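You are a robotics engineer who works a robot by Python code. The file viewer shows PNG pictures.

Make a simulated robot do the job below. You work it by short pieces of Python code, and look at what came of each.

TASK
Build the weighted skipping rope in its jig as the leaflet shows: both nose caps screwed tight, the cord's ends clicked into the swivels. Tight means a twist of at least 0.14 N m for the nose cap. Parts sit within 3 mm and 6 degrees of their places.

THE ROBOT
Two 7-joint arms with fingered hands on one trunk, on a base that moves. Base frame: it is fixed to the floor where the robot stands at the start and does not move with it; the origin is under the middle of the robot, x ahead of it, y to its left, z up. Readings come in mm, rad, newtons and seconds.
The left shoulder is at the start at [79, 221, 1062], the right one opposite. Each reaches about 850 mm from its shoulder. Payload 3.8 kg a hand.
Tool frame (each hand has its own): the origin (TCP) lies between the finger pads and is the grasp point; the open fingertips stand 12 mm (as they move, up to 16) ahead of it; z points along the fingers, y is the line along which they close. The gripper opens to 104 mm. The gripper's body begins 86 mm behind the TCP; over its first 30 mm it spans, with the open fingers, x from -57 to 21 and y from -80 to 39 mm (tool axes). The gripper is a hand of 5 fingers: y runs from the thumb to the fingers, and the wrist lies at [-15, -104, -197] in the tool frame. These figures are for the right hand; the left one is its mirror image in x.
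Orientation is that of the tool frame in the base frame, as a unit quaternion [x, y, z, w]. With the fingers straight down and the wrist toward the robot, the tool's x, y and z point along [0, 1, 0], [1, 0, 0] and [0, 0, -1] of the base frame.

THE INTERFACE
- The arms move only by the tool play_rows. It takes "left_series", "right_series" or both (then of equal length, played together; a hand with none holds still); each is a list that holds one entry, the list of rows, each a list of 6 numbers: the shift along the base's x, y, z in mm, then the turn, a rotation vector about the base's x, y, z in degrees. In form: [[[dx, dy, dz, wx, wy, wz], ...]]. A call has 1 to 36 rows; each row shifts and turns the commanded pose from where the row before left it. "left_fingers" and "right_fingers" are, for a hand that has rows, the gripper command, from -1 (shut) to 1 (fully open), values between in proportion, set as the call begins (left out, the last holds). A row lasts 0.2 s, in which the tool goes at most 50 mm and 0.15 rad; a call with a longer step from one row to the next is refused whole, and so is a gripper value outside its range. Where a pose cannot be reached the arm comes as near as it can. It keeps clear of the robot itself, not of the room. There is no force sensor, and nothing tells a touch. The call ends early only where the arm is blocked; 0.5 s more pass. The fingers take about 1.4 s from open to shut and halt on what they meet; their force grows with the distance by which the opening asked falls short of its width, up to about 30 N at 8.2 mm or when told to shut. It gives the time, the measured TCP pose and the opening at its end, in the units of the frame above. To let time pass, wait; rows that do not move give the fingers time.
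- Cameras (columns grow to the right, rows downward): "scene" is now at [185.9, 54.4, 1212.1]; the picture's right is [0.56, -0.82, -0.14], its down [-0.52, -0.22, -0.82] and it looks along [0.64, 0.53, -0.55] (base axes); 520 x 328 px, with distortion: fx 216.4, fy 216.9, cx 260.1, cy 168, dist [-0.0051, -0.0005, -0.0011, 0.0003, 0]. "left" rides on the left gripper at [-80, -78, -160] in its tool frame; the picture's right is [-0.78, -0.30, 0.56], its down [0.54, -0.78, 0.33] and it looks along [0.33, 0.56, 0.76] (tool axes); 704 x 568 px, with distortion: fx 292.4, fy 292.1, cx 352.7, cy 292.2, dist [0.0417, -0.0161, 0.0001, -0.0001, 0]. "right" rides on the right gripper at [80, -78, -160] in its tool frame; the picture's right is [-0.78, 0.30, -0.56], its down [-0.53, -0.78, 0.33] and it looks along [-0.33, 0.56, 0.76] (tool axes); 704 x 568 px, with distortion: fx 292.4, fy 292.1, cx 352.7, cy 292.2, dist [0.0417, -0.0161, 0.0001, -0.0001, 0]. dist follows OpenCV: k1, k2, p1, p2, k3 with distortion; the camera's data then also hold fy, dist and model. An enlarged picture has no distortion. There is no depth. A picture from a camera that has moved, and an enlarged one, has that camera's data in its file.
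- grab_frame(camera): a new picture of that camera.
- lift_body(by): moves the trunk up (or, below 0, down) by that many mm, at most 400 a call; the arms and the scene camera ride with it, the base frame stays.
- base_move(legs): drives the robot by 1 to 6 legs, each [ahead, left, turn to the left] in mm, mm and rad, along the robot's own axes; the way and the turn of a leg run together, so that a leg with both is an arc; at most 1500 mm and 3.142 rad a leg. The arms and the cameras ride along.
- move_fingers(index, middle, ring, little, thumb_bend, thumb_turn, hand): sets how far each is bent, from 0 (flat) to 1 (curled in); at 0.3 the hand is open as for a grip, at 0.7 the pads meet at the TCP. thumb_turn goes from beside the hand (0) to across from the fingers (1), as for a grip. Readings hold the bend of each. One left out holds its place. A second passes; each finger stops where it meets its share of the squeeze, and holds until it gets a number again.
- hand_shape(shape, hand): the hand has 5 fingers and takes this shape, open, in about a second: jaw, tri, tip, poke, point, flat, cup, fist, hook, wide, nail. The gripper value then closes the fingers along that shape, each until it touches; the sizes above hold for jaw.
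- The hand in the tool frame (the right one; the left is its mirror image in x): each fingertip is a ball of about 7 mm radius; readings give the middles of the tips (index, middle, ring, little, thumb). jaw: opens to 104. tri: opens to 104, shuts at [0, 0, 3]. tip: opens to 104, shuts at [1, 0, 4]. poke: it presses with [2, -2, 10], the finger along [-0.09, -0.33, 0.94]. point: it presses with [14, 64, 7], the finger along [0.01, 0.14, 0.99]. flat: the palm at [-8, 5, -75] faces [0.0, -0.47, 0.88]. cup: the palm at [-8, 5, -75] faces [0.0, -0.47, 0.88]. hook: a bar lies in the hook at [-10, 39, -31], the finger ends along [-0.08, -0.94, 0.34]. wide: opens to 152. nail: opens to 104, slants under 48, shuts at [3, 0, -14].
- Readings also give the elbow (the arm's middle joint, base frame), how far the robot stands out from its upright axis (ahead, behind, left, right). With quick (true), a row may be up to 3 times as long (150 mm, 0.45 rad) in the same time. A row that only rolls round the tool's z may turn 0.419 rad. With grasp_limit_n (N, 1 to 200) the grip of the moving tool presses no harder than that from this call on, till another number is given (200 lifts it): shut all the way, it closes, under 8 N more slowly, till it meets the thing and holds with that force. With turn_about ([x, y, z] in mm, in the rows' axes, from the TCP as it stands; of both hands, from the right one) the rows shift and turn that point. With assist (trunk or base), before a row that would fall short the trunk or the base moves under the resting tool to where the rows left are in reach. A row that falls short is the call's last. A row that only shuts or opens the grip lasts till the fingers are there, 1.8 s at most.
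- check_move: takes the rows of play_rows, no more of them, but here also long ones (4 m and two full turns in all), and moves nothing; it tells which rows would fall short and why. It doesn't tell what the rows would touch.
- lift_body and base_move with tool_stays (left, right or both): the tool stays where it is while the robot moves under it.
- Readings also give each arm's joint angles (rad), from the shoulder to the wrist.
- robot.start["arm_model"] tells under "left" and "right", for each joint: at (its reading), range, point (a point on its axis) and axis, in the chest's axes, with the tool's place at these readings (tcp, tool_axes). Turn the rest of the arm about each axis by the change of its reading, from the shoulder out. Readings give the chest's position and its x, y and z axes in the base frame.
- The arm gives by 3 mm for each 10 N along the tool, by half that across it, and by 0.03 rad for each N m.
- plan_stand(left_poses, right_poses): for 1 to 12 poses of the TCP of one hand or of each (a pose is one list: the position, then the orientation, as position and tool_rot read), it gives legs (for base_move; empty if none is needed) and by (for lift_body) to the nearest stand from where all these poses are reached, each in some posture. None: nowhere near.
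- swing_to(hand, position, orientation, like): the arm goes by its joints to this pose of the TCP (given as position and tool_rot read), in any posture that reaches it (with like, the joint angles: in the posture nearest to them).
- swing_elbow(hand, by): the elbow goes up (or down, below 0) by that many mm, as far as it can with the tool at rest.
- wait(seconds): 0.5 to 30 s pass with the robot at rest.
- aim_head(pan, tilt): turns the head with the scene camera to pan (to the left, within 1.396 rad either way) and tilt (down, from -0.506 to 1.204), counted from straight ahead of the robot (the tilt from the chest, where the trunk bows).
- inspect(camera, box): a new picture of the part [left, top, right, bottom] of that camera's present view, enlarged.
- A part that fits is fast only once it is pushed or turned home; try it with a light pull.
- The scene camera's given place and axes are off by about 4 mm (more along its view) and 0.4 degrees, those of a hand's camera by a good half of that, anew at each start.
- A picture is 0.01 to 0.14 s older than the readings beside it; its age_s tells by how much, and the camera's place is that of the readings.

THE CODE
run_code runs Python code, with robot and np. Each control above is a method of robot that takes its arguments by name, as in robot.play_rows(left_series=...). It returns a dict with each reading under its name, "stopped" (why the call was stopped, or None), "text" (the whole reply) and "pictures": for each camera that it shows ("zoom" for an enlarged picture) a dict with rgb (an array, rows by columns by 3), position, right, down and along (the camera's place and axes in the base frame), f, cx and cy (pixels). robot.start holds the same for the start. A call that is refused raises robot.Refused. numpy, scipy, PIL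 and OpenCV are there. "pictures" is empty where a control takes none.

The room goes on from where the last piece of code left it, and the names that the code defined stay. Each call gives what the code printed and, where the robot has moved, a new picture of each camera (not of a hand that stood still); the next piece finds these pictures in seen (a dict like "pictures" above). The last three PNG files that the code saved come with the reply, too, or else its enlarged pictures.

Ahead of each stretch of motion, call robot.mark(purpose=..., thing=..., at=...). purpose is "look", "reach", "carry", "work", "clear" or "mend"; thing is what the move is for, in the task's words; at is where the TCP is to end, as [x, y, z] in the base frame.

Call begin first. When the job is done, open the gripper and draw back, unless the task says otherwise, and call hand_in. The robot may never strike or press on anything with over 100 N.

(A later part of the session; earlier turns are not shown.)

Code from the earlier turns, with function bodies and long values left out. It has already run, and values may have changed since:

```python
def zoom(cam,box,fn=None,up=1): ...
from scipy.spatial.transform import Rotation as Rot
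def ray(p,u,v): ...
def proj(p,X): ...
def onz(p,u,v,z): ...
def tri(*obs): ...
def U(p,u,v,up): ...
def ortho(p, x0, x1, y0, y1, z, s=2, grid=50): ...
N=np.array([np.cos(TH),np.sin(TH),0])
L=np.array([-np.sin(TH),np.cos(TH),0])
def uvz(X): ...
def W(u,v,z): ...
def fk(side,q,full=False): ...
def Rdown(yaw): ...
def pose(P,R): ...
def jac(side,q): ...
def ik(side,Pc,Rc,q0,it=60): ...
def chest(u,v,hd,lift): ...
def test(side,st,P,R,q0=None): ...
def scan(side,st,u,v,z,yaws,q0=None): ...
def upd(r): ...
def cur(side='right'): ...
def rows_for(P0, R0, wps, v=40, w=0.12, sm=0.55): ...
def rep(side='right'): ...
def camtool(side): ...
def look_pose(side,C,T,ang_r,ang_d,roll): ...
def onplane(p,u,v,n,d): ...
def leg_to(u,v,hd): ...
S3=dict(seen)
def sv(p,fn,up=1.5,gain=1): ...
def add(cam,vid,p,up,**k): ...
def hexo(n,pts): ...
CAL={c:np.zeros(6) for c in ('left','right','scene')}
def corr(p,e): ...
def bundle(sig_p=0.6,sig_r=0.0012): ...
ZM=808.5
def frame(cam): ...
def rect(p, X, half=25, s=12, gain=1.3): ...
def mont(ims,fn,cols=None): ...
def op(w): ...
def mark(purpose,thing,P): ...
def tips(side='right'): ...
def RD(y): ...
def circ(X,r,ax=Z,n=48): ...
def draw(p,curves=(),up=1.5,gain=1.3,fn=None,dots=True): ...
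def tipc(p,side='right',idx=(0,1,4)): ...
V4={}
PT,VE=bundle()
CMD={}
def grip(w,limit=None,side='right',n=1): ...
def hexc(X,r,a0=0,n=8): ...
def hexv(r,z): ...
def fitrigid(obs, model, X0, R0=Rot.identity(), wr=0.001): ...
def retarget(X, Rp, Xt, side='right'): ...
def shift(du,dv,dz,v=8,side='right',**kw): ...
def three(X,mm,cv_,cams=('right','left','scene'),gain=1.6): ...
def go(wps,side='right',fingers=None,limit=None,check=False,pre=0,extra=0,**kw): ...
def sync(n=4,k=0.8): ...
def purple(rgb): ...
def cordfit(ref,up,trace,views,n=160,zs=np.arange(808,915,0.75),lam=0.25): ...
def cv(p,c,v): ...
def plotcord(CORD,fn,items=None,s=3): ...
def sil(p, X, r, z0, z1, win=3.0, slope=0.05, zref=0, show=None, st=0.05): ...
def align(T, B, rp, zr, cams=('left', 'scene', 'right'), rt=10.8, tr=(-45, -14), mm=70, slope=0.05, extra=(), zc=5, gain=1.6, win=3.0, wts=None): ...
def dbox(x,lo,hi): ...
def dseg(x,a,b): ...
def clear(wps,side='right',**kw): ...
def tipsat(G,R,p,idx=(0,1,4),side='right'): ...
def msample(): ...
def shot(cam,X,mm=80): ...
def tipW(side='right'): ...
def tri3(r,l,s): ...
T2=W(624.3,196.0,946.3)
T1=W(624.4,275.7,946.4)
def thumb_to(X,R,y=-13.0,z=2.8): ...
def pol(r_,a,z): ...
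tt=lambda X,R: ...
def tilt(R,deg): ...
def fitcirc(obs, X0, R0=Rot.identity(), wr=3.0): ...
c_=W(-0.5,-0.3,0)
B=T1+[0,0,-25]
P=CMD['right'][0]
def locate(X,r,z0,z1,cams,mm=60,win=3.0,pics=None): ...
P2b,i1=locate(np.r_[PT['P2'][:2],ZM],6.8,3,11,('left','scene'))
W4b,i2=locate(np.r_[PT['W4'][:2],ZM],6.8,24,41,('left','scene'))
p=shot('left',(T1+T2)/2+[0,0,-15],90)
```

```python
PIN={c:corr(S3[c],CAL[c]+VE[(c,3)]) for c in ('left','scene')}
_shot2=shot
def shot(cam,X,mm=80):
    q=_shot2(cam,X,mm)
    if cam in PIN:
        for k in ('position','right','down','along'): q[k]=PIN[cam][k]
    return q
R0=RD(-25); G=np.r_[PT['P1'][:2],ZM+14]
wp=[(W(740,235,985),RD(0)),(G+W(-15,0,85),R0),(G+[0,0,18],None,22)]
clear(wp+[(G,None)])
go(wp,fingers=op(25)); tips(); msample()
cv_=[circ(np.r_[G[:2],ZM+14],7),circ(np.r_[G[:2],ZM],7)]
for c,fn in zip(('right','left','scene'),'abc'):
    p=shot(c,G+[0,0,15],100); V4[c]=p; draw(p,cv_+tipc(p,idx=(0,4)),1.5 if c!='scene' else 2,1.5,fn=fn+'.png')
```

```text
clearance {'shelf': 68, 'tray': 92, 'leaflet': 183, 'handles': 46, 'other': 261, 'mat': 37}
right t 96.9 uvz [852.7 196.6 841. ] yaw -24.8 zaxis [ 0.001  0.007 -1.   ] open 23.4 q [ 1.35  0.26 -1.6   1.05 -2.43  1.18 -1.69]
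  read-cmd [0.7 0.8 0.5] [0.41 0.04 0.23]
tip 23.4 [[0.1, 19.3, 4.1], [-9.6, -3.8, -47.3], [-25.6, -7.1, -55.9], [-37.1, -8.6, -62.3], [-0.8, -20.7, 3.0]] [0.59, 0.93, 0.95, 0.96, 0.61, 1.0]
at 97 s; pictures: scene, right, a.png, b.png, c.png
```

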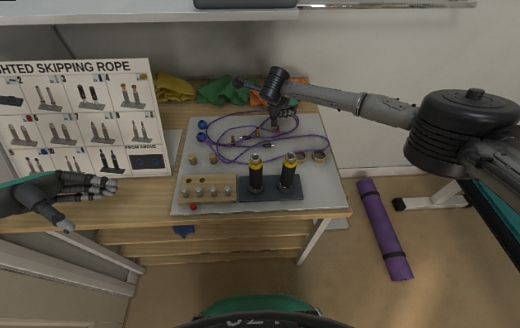

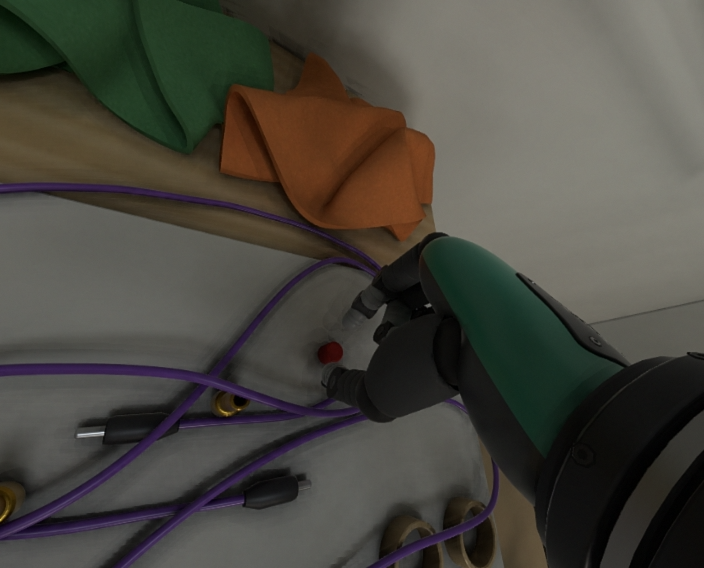

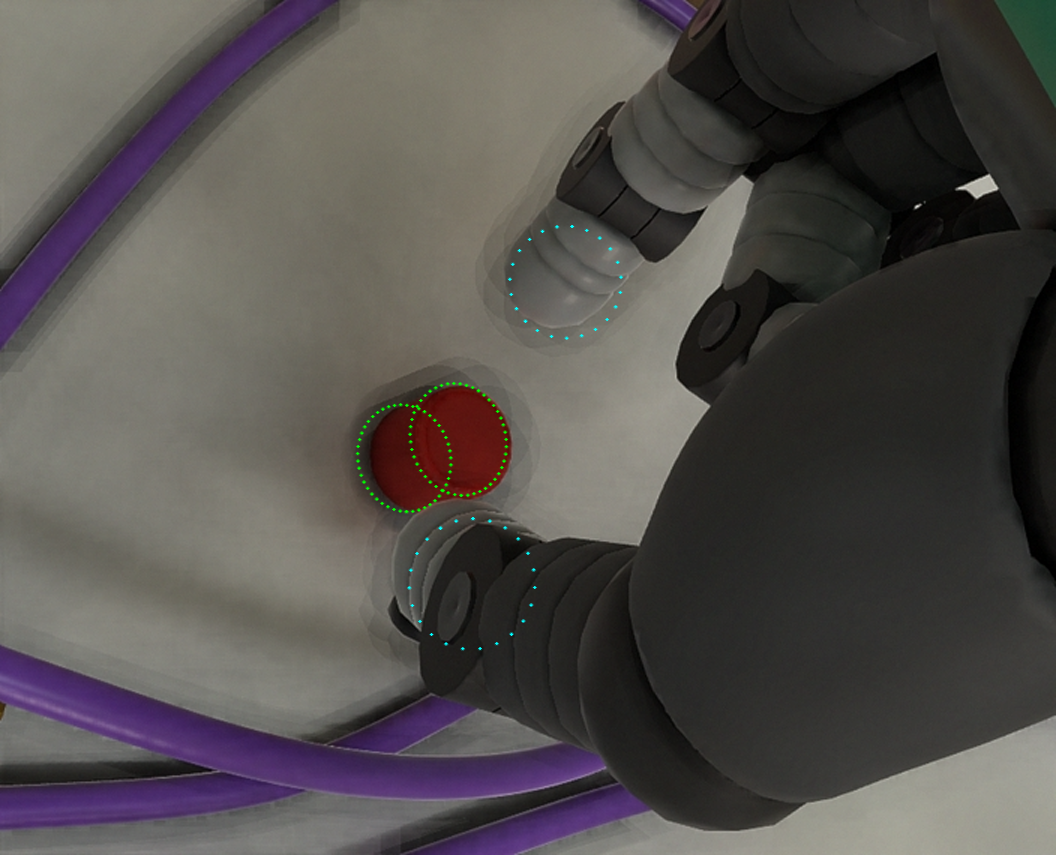

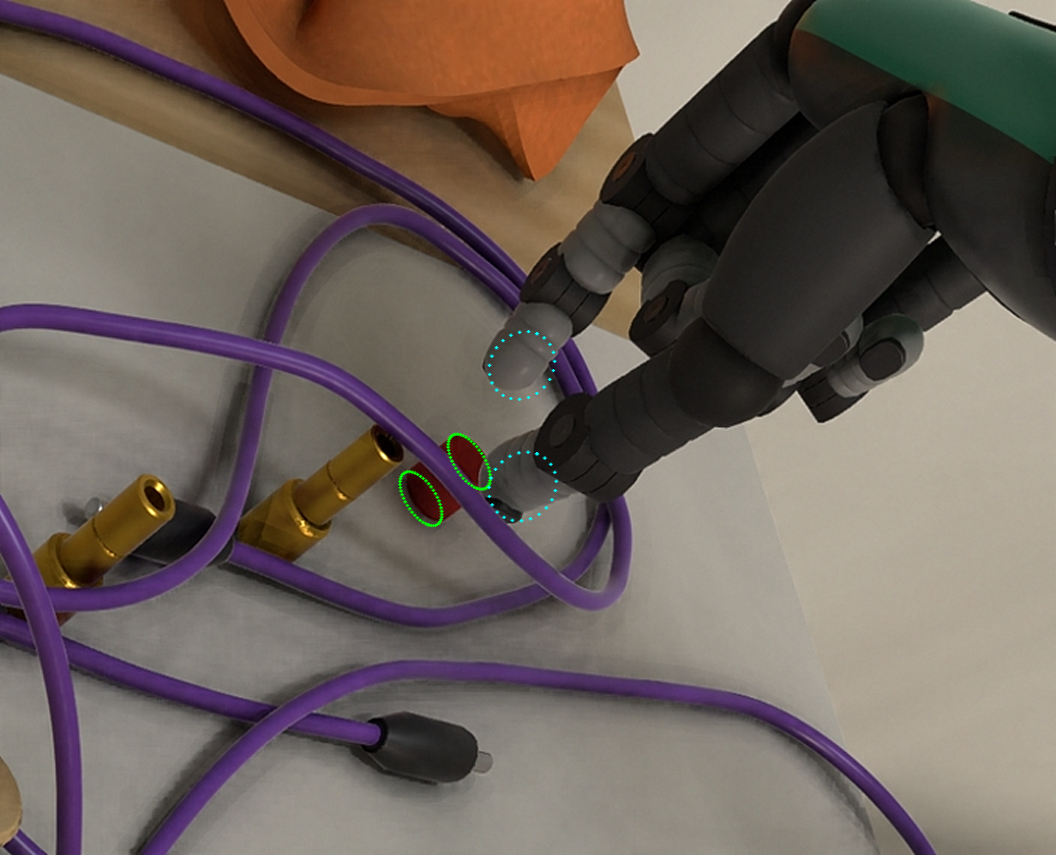

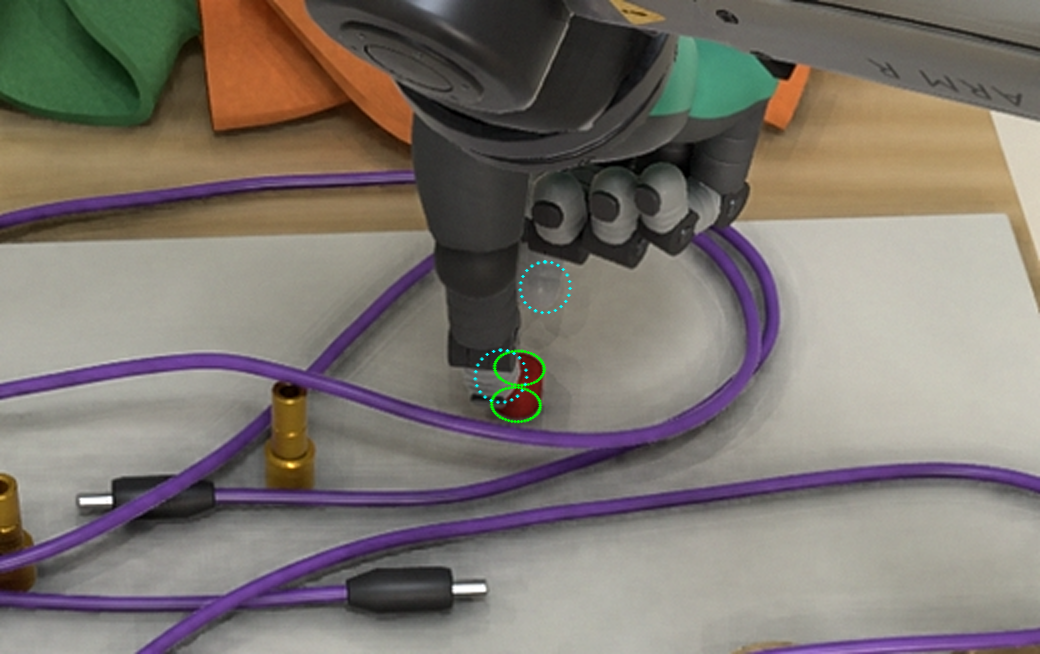

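```python
G2=G+R0.apply([-1.2,0,0])
go([(G2,None,9)]); grip(8); msample()
for c,fn in zip(('right','left'),'ab'):
    p=shot(c,G,60); V4[c]=p; draw(p,cv_+tipc(p,idx=(0,4)),1.5,1.6,fn=fn+'.png')
```

```text
right t 98.1 uvz [852.8 195.5 823.2] yaw -24.8 zaxis [ 0.002  0.005 -1.   ] open 23.4 q [ 1.33  0.25 -1.61  1.01 -2.45  1.15 -1.68]
  read-cmd [1.3 0.8 0.7] [ 0.32 -0.03  0.23]
right t 99.4 uvz [852.9 195.5 822.7] yaw -24.8 zaxis [ 0.     0.004 -1.   ] open 9.9 q [ 1.33  0.25 -1.61  1.01 -2.45  1.15 -1.68]
tip 9.9 [[0.5, 10.3, 3.8], [-9.1, -3.8, -52.5], [-24.4, -7.4, -59.7], [-35.9, -8.4, -66.6], [0.2, -14.1, 3.2]] [0.67, 0.96, 0.98, 0.99, 0.65, 1.0]
at 99 s; pictures: scene, right, a.png, b.png
```

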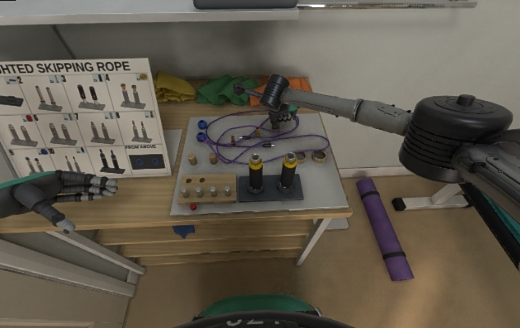

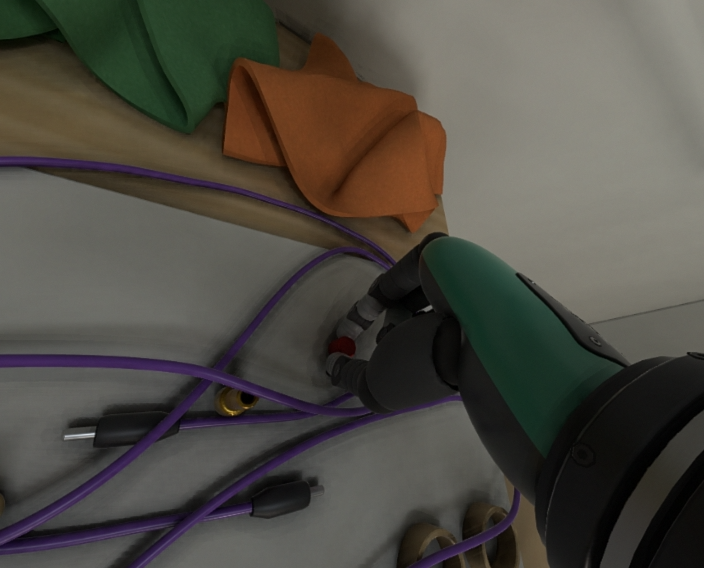

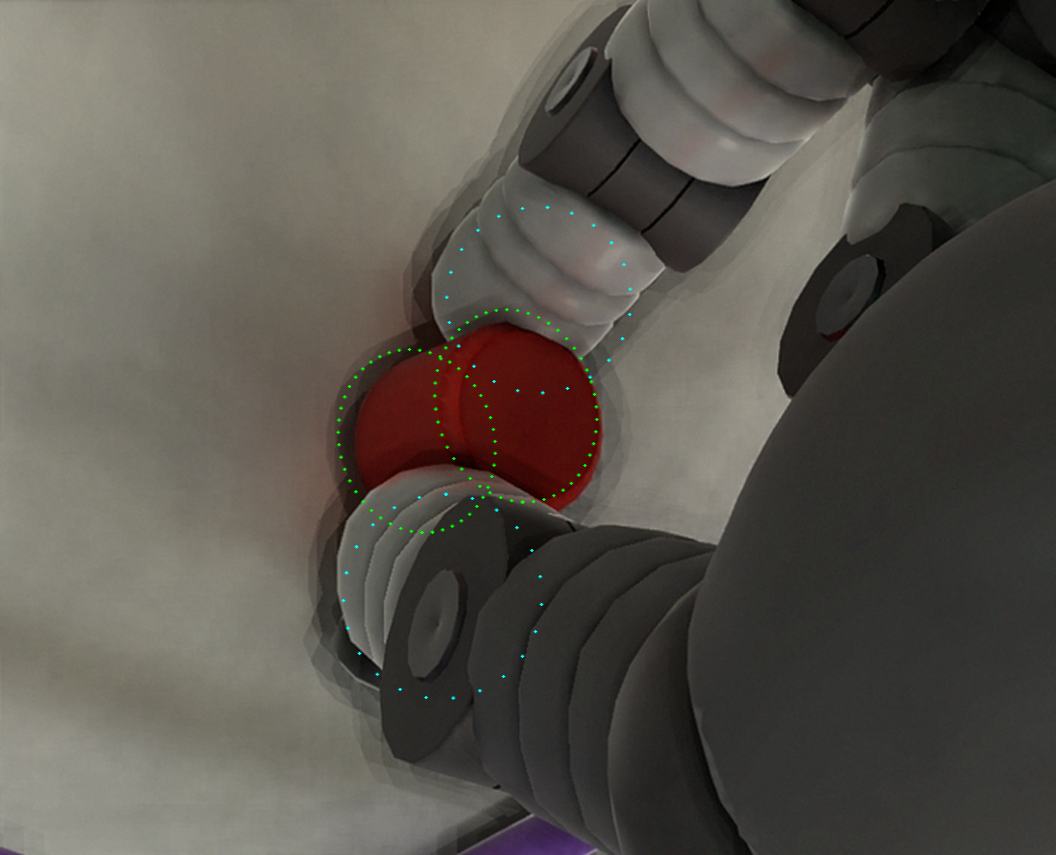

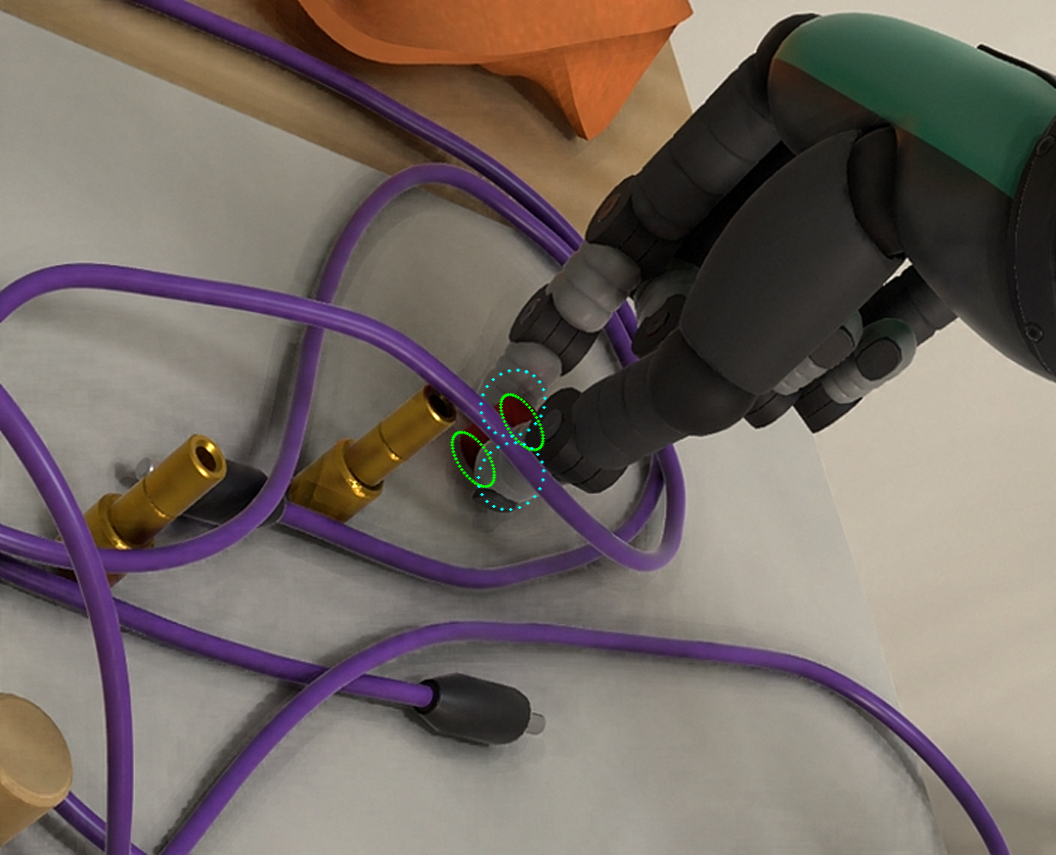

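```python
P0,R0=CMD['right']
off=np.array([0.3,-1.0,14.0]); R1=RD(8)
H=T2+[0,0,2.5]-R1.apply(off)
mark('carry','red pad',H-[0,0,6])
wp=[(P0+[0,0,35],None,14),(W(830,196,915),RD(-20),35),(H+W(50,0,20),R1),(H+[0,0,9],R1,30),(H,None,9)]
clear(wp); go(wp); tips(); msample()
B=T2+[0,0,2.5]
three(T2+[0,0,6],50,[(circ(T2,11),1),(circ(T2-[0,0,1],7.8),1),circ(B,7),circ(B+[0,0,14],7)],gain=1.5)
```

```text
clearance {'shelf': 77, 'tray': 100, 'leaflet': 184, 'handles': 33, 'other': 307, 'mat': 39}
right t 102.5 uvz [624.8 196.1 962.7] yaw 7.8 zaxis [-0.001  0.001 -1.   ] open 10.0 q [ 1.46  0.92 -1.53  2.3  -2.35  1.36 -1.83]
  read-cmd [-0.5  0.2 -0.1] [ 0.06  0.09 -0.22]
tip 10.0 [[1.0, 11.1, 4.5], [-7.9, -3.4, -55.1], [-24.7, -6.0, -62.4], [-35.8, -6.7, -67.3], [0.9, -14.5, 3.1]] [0.66, 0.98, 0.99, 1.0, 0.65, 1.0]
at 103 s; pictures: scene, right, a.png, b.png, c.png
```

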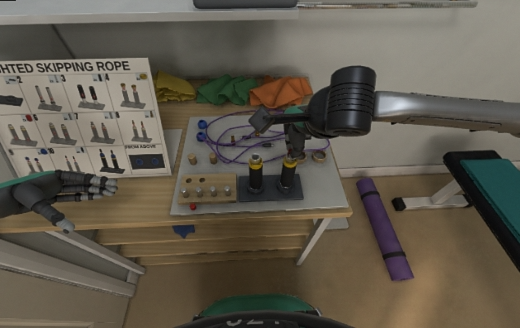

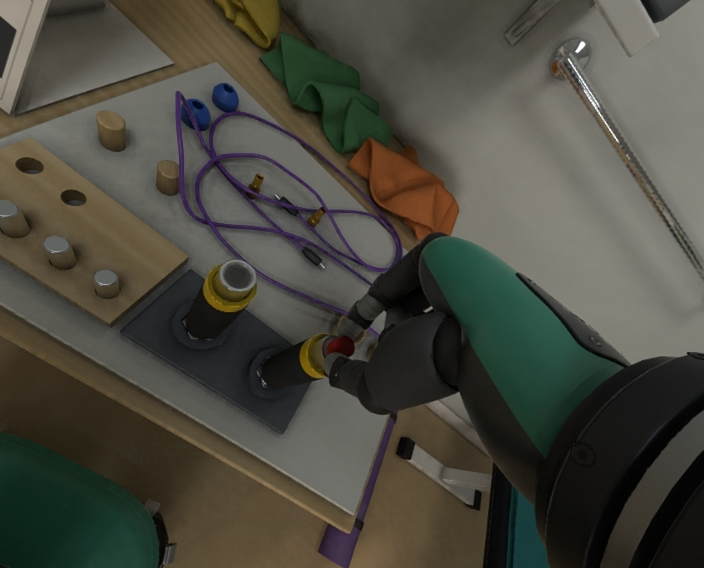

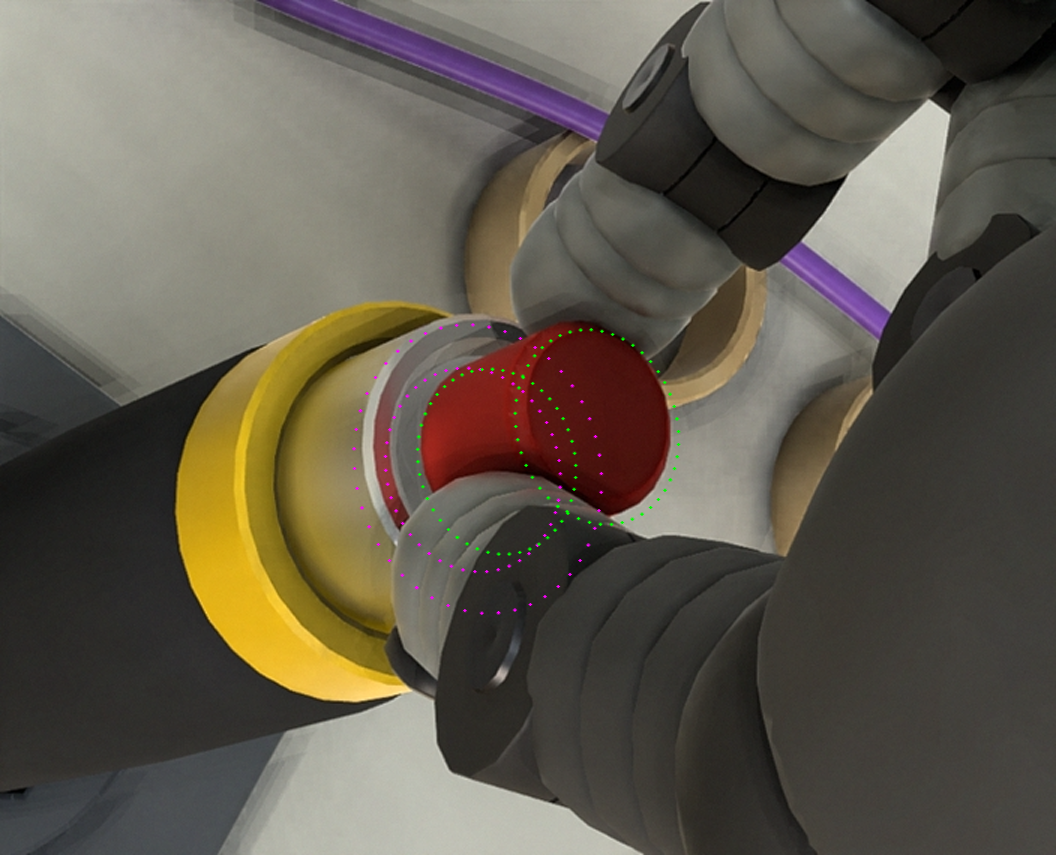

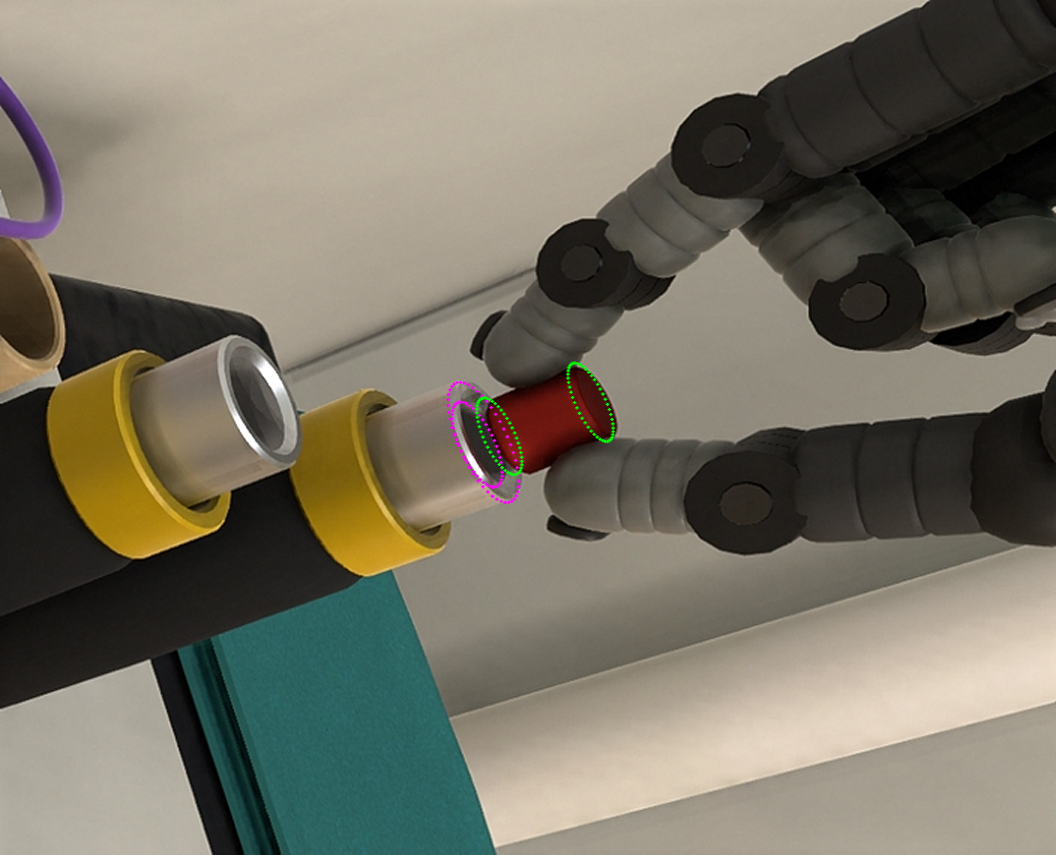

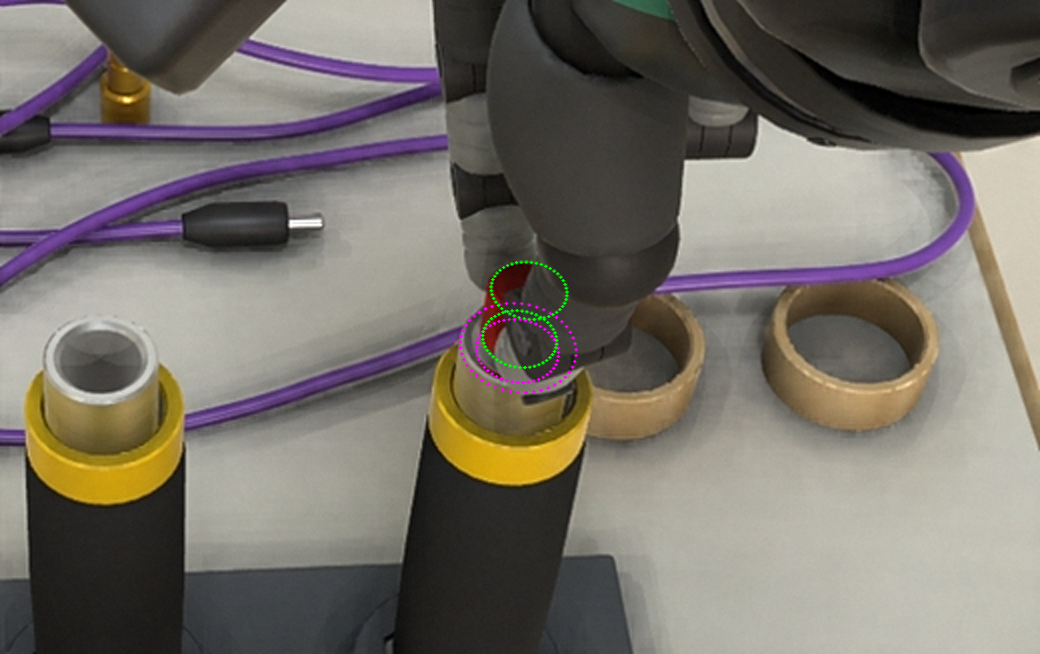

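```python
Xr,e=tri3((594,417),(594,402),None); Xt,e2=tri3((485,460),(484,442),None); d=uvz(Xr-Xt); print(d,e,e2)
P=CMD['right'][0]; c_=W(-d[0],-d[1],0)*0.85
go([(P+c_+[0,0,-1.2],None,1.2),(P+c_+[0,0,-(d[2]-14)-3.3],None,2.5)],sm=0.35)
B=T2+[0,0,-3.3]
three(T2+[0,0,4],50,[(circ(T2,11),1),circ(B+[0,0,14],7)],gain=1.5,cams=('right','left'))
```

```text
[-0.4  0.9 17.1] [0.2, 0.2] [0.3, 0.3]
right t 103.8 uvz [625.5 196.2 956.5] yaw 7.8 zaxis [-0.001  0.001 -1.   ] open 7.7 q [ 1.45  0.92 -1.54  2.29 -2.37  1.35 -1.83]
  read-cmd [-0.2  1.2  0.1] [ 0.06  0.09 -0.22]
at 104 s; pictures: scene, right, a.png, b.png
```

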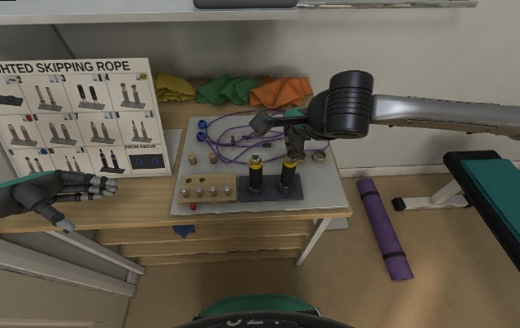

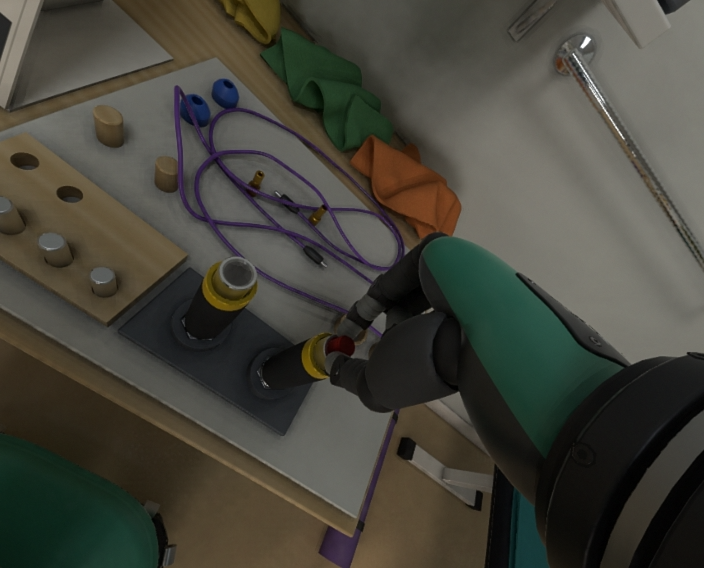

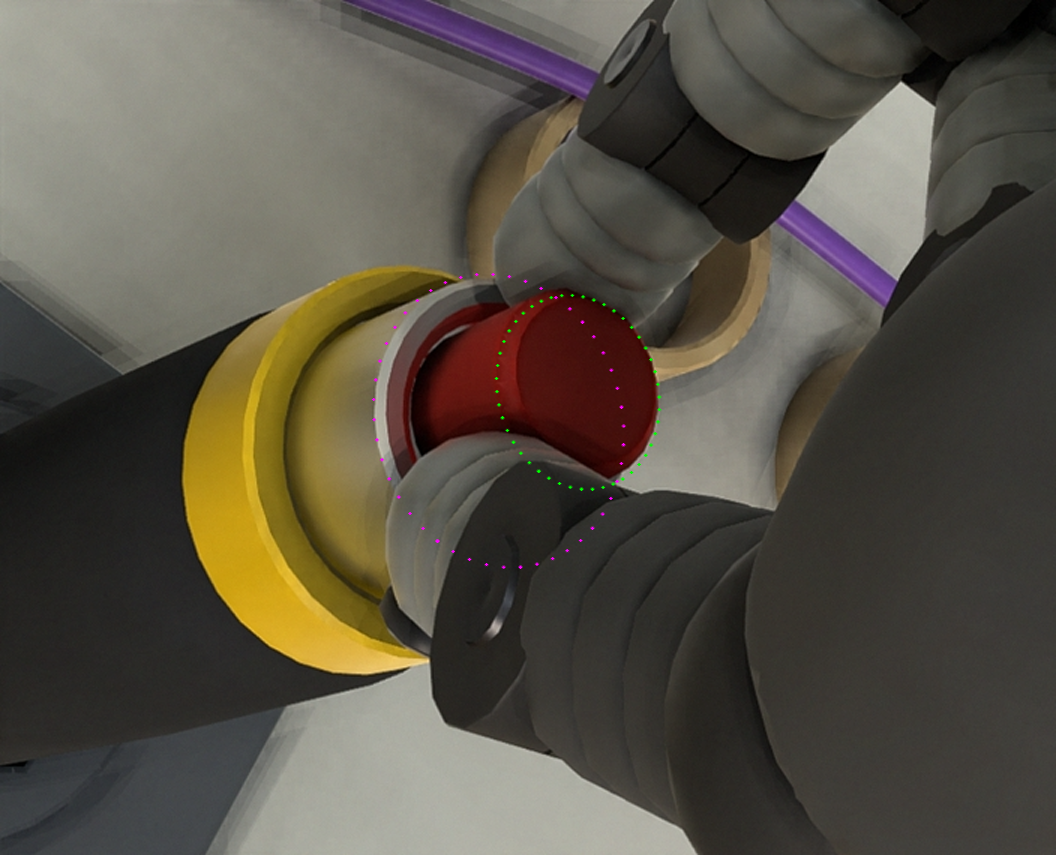

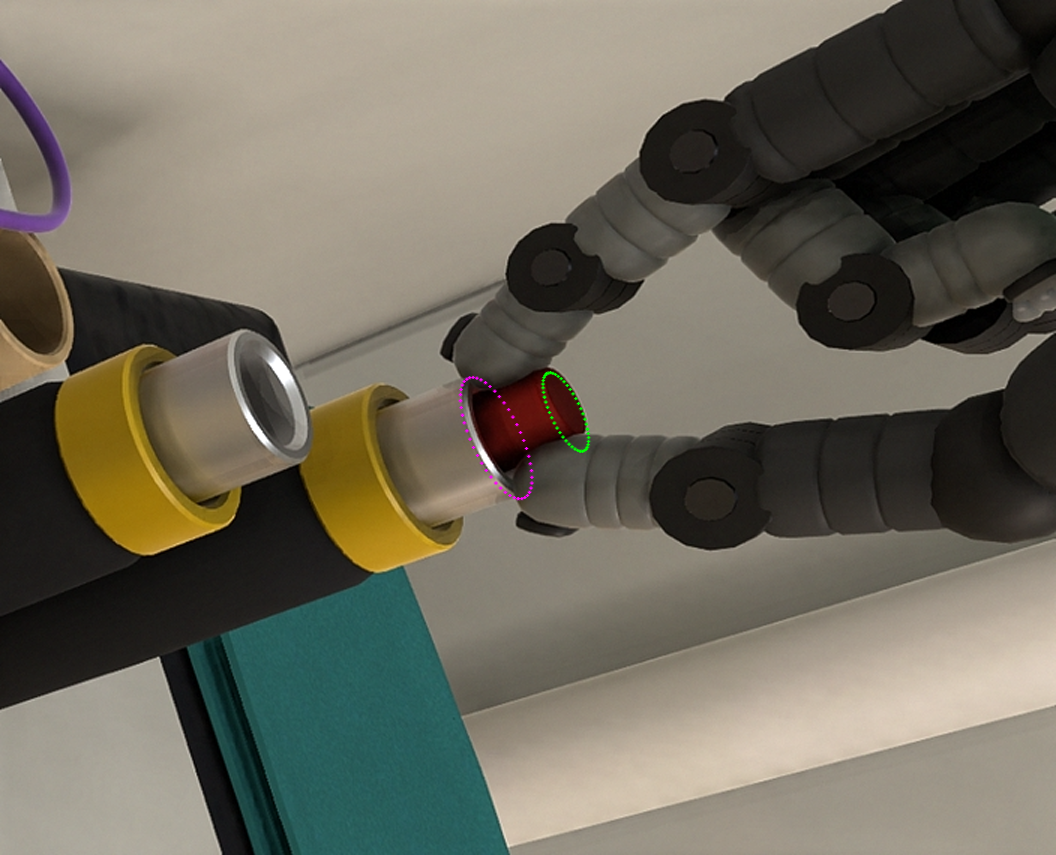

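```python
P=CMD['right'][0]
mark('clear','red pad',P+[0,0,22])
go([(P+[0,0,22],None,14)],fingers=op(24),pre=3); sync(); msample()
three(T2+[0,0,0],50,[],gain=1.5,cams=('right','left'))
def roll(R,deg): return R*Rot.from_euler('y',deg,degrees=True)
for yw,rl in [(90,-22),(85,-22),(80,-22)]:
    R0=roll(RD(yw),rl); G=np.r_[P2b[:2],ZM+13.5]
    print(yw,'little side z',R0.apply([-1,0,0]).round(2))
    wp=[(W(610,300,995),roll(RD(45),rl/2)),(G+W(-6,-10,100),R0),(G+[0,0,18],None,22),(G,None,9)]
    clear(wp); go(wp,check=True)
```

```text
right t 106.5 uvz [626.2 194.5 979. ] yaw 7.8 zaxis [-0.001  0.001 -1.   ] open 26.2 q [ 1.49  0.92 -1.5   2.3  -2.3   1.38 -1.85]
  read-cmd [ 0.5 -0.6  0.6] [ 0.06  0.09 -0.22]
sync [0.2 0.3 0.3] [ 0.1   0.05 -0.09]
90 little side z [0.9  0.21 0.37]
clearance {'shelf': 205, 'tray': 221, 'leaflet': 102, 'handles': 47, 'other': 59, 'mat': 33}
20 rows: every row is in reach
85 little side z [0.92 0.13 0.37]
clearance {'shelf': 205, 'tray': 221, 'leaflet': 102, 'handles': 47, 'other': 57, 'mat': 33}
19 rows: every row is in reach
80 little side z [0.93 0.05 0.37]
clearance {'shelf': 205, 'tray': 221, 'leaflet': 103, 'handles': 47, 'other': 56, 'mat': 33}
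18 rows: every row is in reach
at 107 s; pictures: scene, right, a.png, b.png
```

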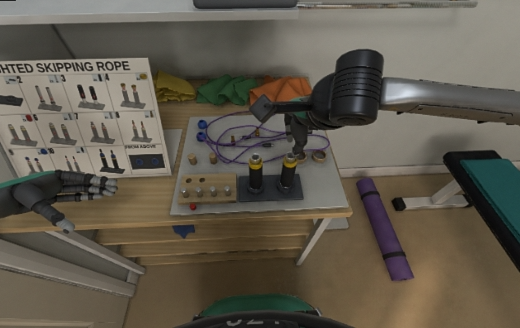

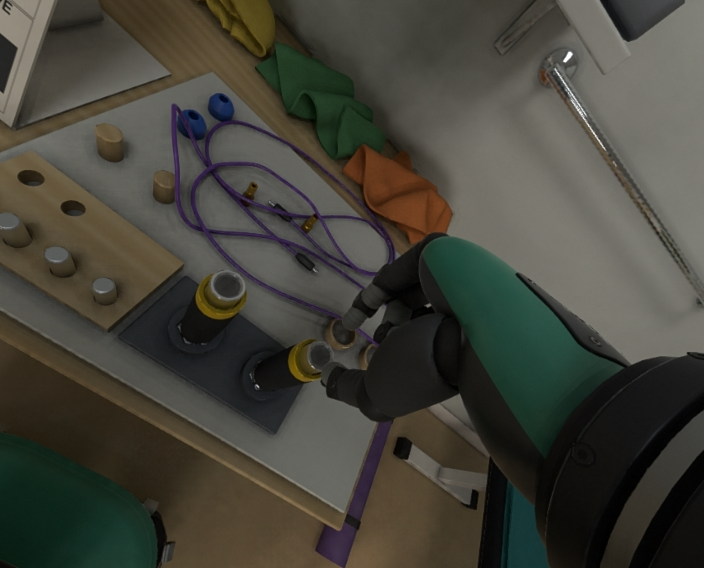

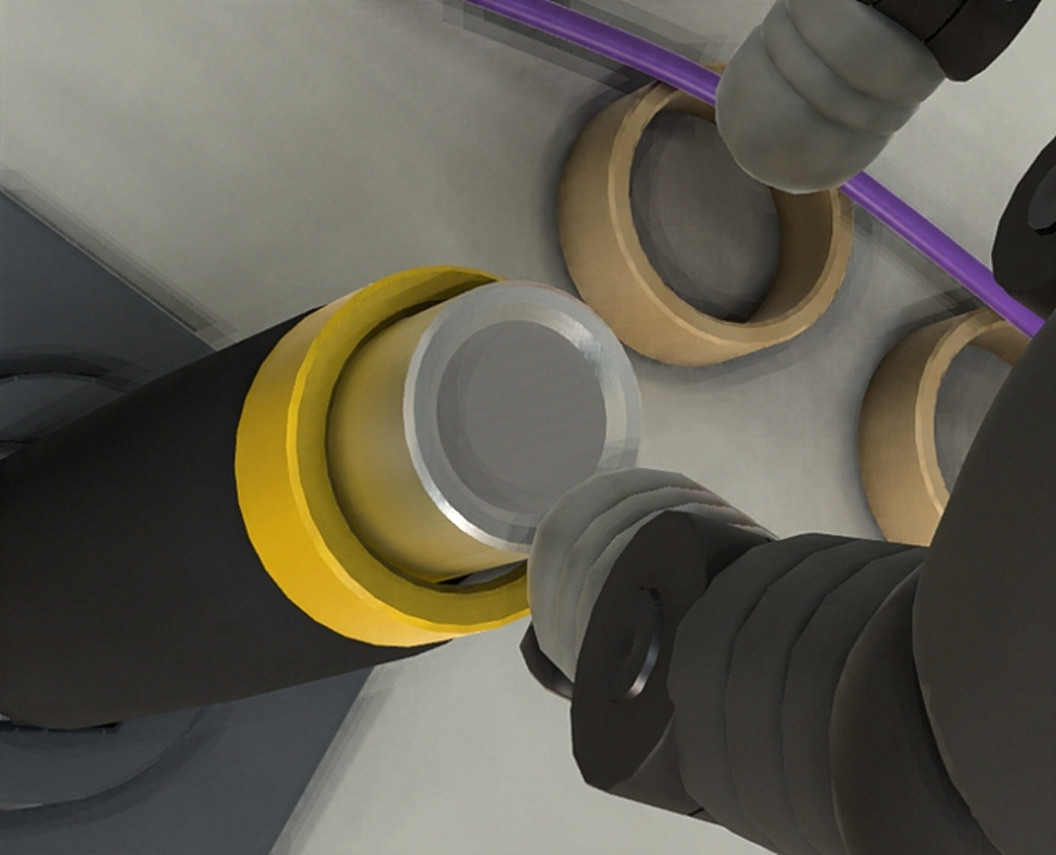

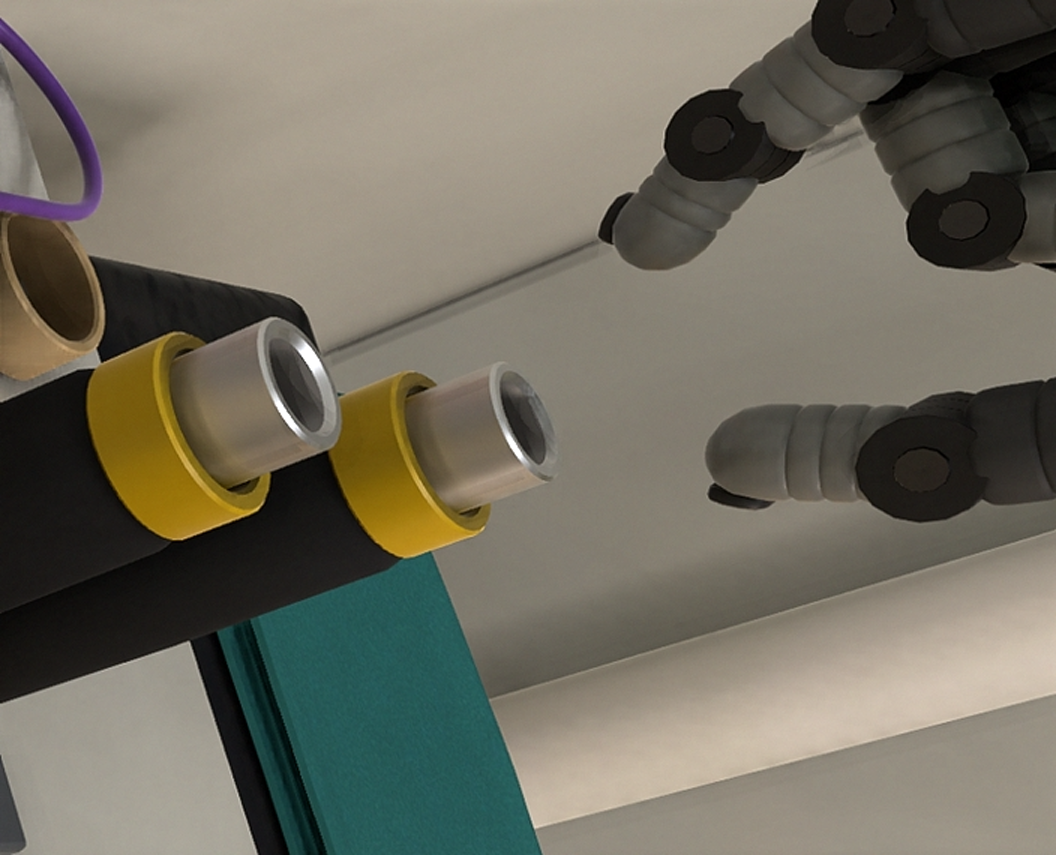

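```python
R0=roll(RD(90),-22); Pc=W(575.4,437.4,ZM+10.3); G=Pc-R0.apply([0.4,-0.8,3.5])
wp=[(W(610,300,995),roll(RD(45),-11)),(G+W(-10,-10,100),R0),(G+W(-3,0,19),None,22)]
mark('reach','red pad',G)
go(wp); tips(); msample()
cv_=[circ(np.r_[Pc[:2],ZM+14],7),circ(np.r_[Pc[:2],ZM],7)]
for c,fn in zip(('right','left','scene'),'abc'):
    p=shot(c,G+[0,0,15],100); V4[c]=p; draw(p,cv_+tipc(p,idx=(0,4)),1.5 if c!='scene' else 2,1.4,fn=fn+'.png')
```

```text
right t 110.6 uvz [570.9 438.9 840.5] yaw 90.2 zaxis [ 0.375 -0.001 -0.927] open 26.2 q [ 1.53  0.21 -1.97  1.84 -2.48  0.66 -2.73]
  read-cmd [-0.6  0.7 -0.7] [-0.1  -0.07  0.2 ]
tip 26.2 [[0.2, 19.6, 4.3], [-9.4, -3.9, -47.4], [-24.6, -7.0, -54.7], [-37.1, -7.1, -61.8], [-0.1, -20.1, 3.0]] [0.6, 0.93, 0.95, 0.96, 0.6, 1.0]
at 111 s; pictures: scene, right, a.png, b.png, c.png
```

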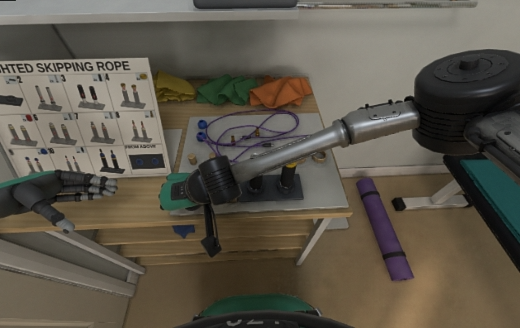

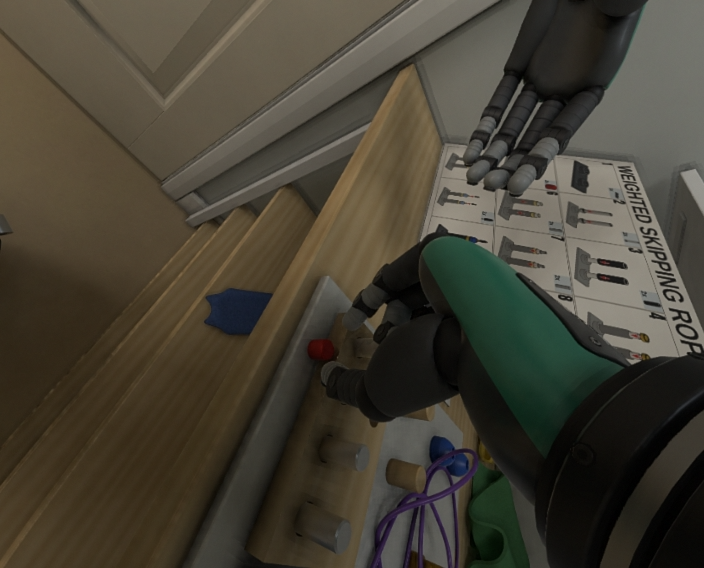

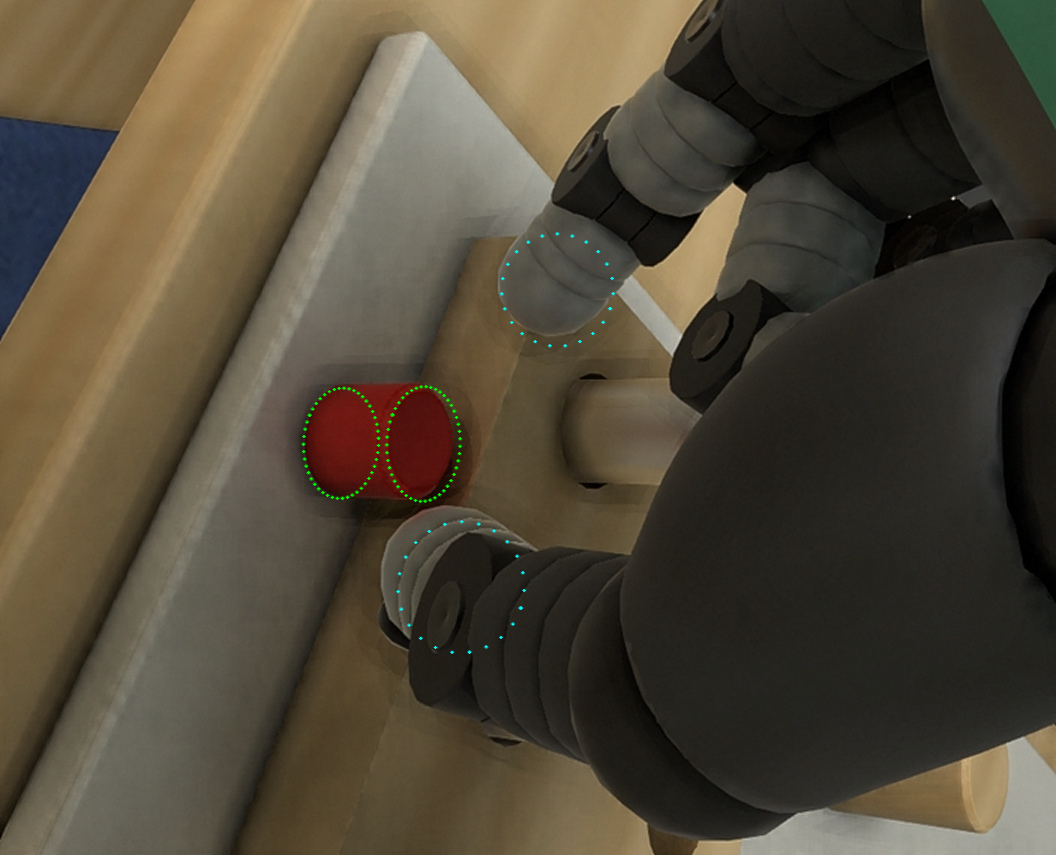

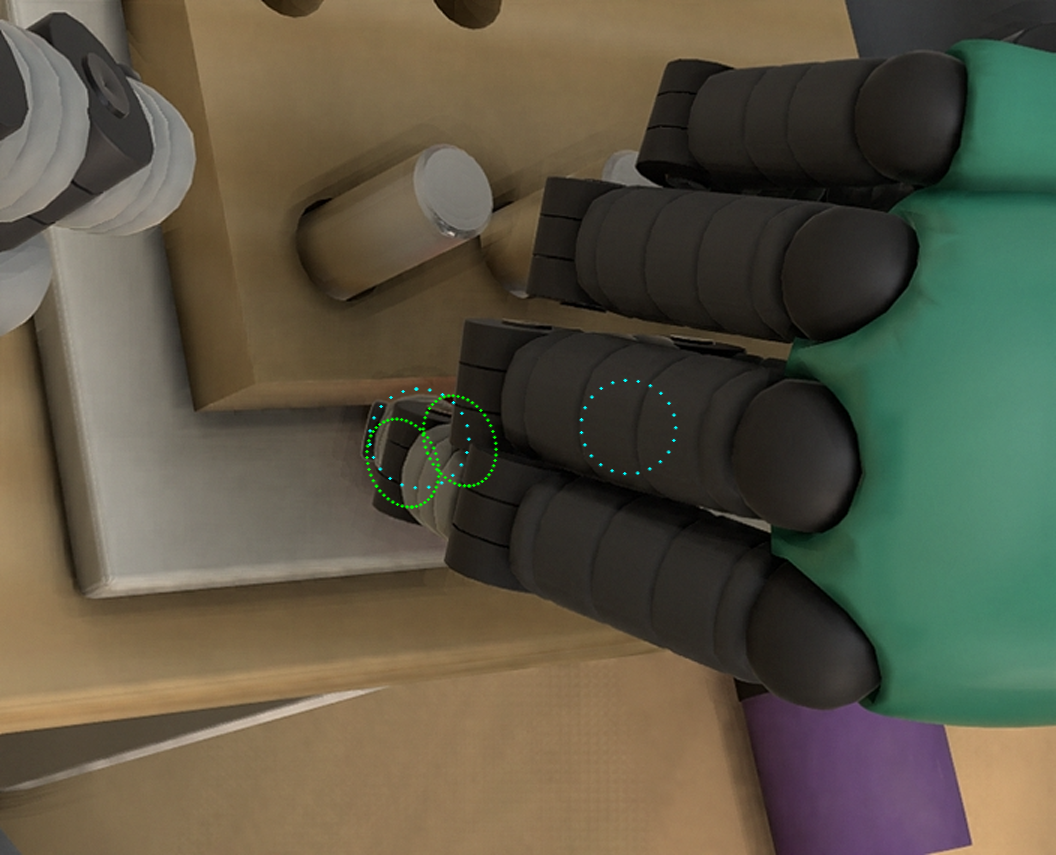

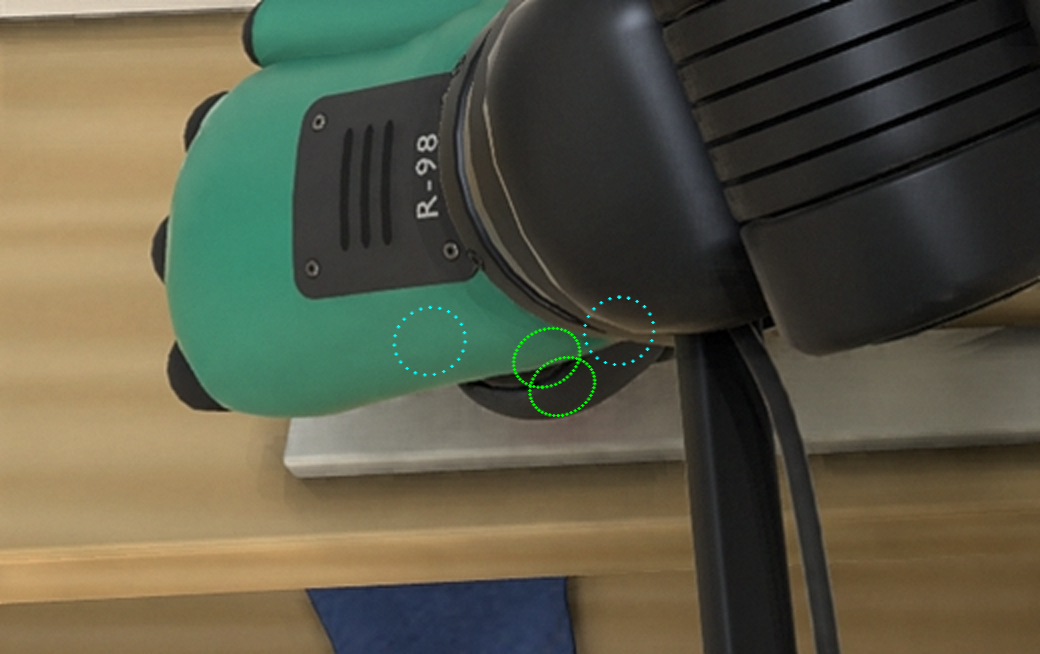

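```python
go([(G,None,8)]); grip(8); msample()
for c,fn in zip(('right',),'ab'):
    p=shot(c,G,60); V4[c]=p; draw(p,cv_+tipc(p,idx=(0,4)),1.5,1.4,fn=fn+'.png')
P0,R0=CMD['right']; R1=Rot.from_euler('z',-62,degrees=True)*R0
off=R0.inv().apply(np.r_[Pc[:2],ZM]-P0); H=T1+[0,0,2.5]-R1.apply(off)
wp=[(P0+W(-4,0,35),None,14),(W(575,415,935),Rot.from_euler('z',-12,degrees=True)*R0,35),(H+W(-12,40,24),R1),(H+[0,0,9],R1,30),(H,None,9)]
clear(wp); go(wp,check=True)
```

```text
right t 111.8 uvz [574.3 438.4 821.9] yaw 90.2 zaxis [ 0.375 -0.001 -0.927] open 26.2 q [ 1.49  0.2  -1.99  1.79 -2.51  0.64 -2.73]
  read-cmd [-0.1  0.2 -0.3] [-0.1  -0.07  0.2 ]
right t 113.3 uvz [574.2 438.5 822. ] yaw 90.2 zaxis [ 0.375 -0.001 -0.927] open 10.1 q [ 1.49  0.2  -1.99  1.8  -2.51  0.64 -2.73]
tip 10.1 [[1.1, 10.9, 3.4], [-9.6, -3.3, -52.7], [-24.0, -7.0, -60.3], [-35.7, -6.9, -65.7], [0.0, -11.5, 2.1]] [0.67, 0.97, 0.98, 0.99, 0.66, 1.0]
clearance {'shelf': 221, 'tray': 238, 'leaflet': 105, 'handles': 32, 'other': 59, 'mat': 36}
16 rows: every row is in reach
at 113 s; pictures: scene, right, a.png
```

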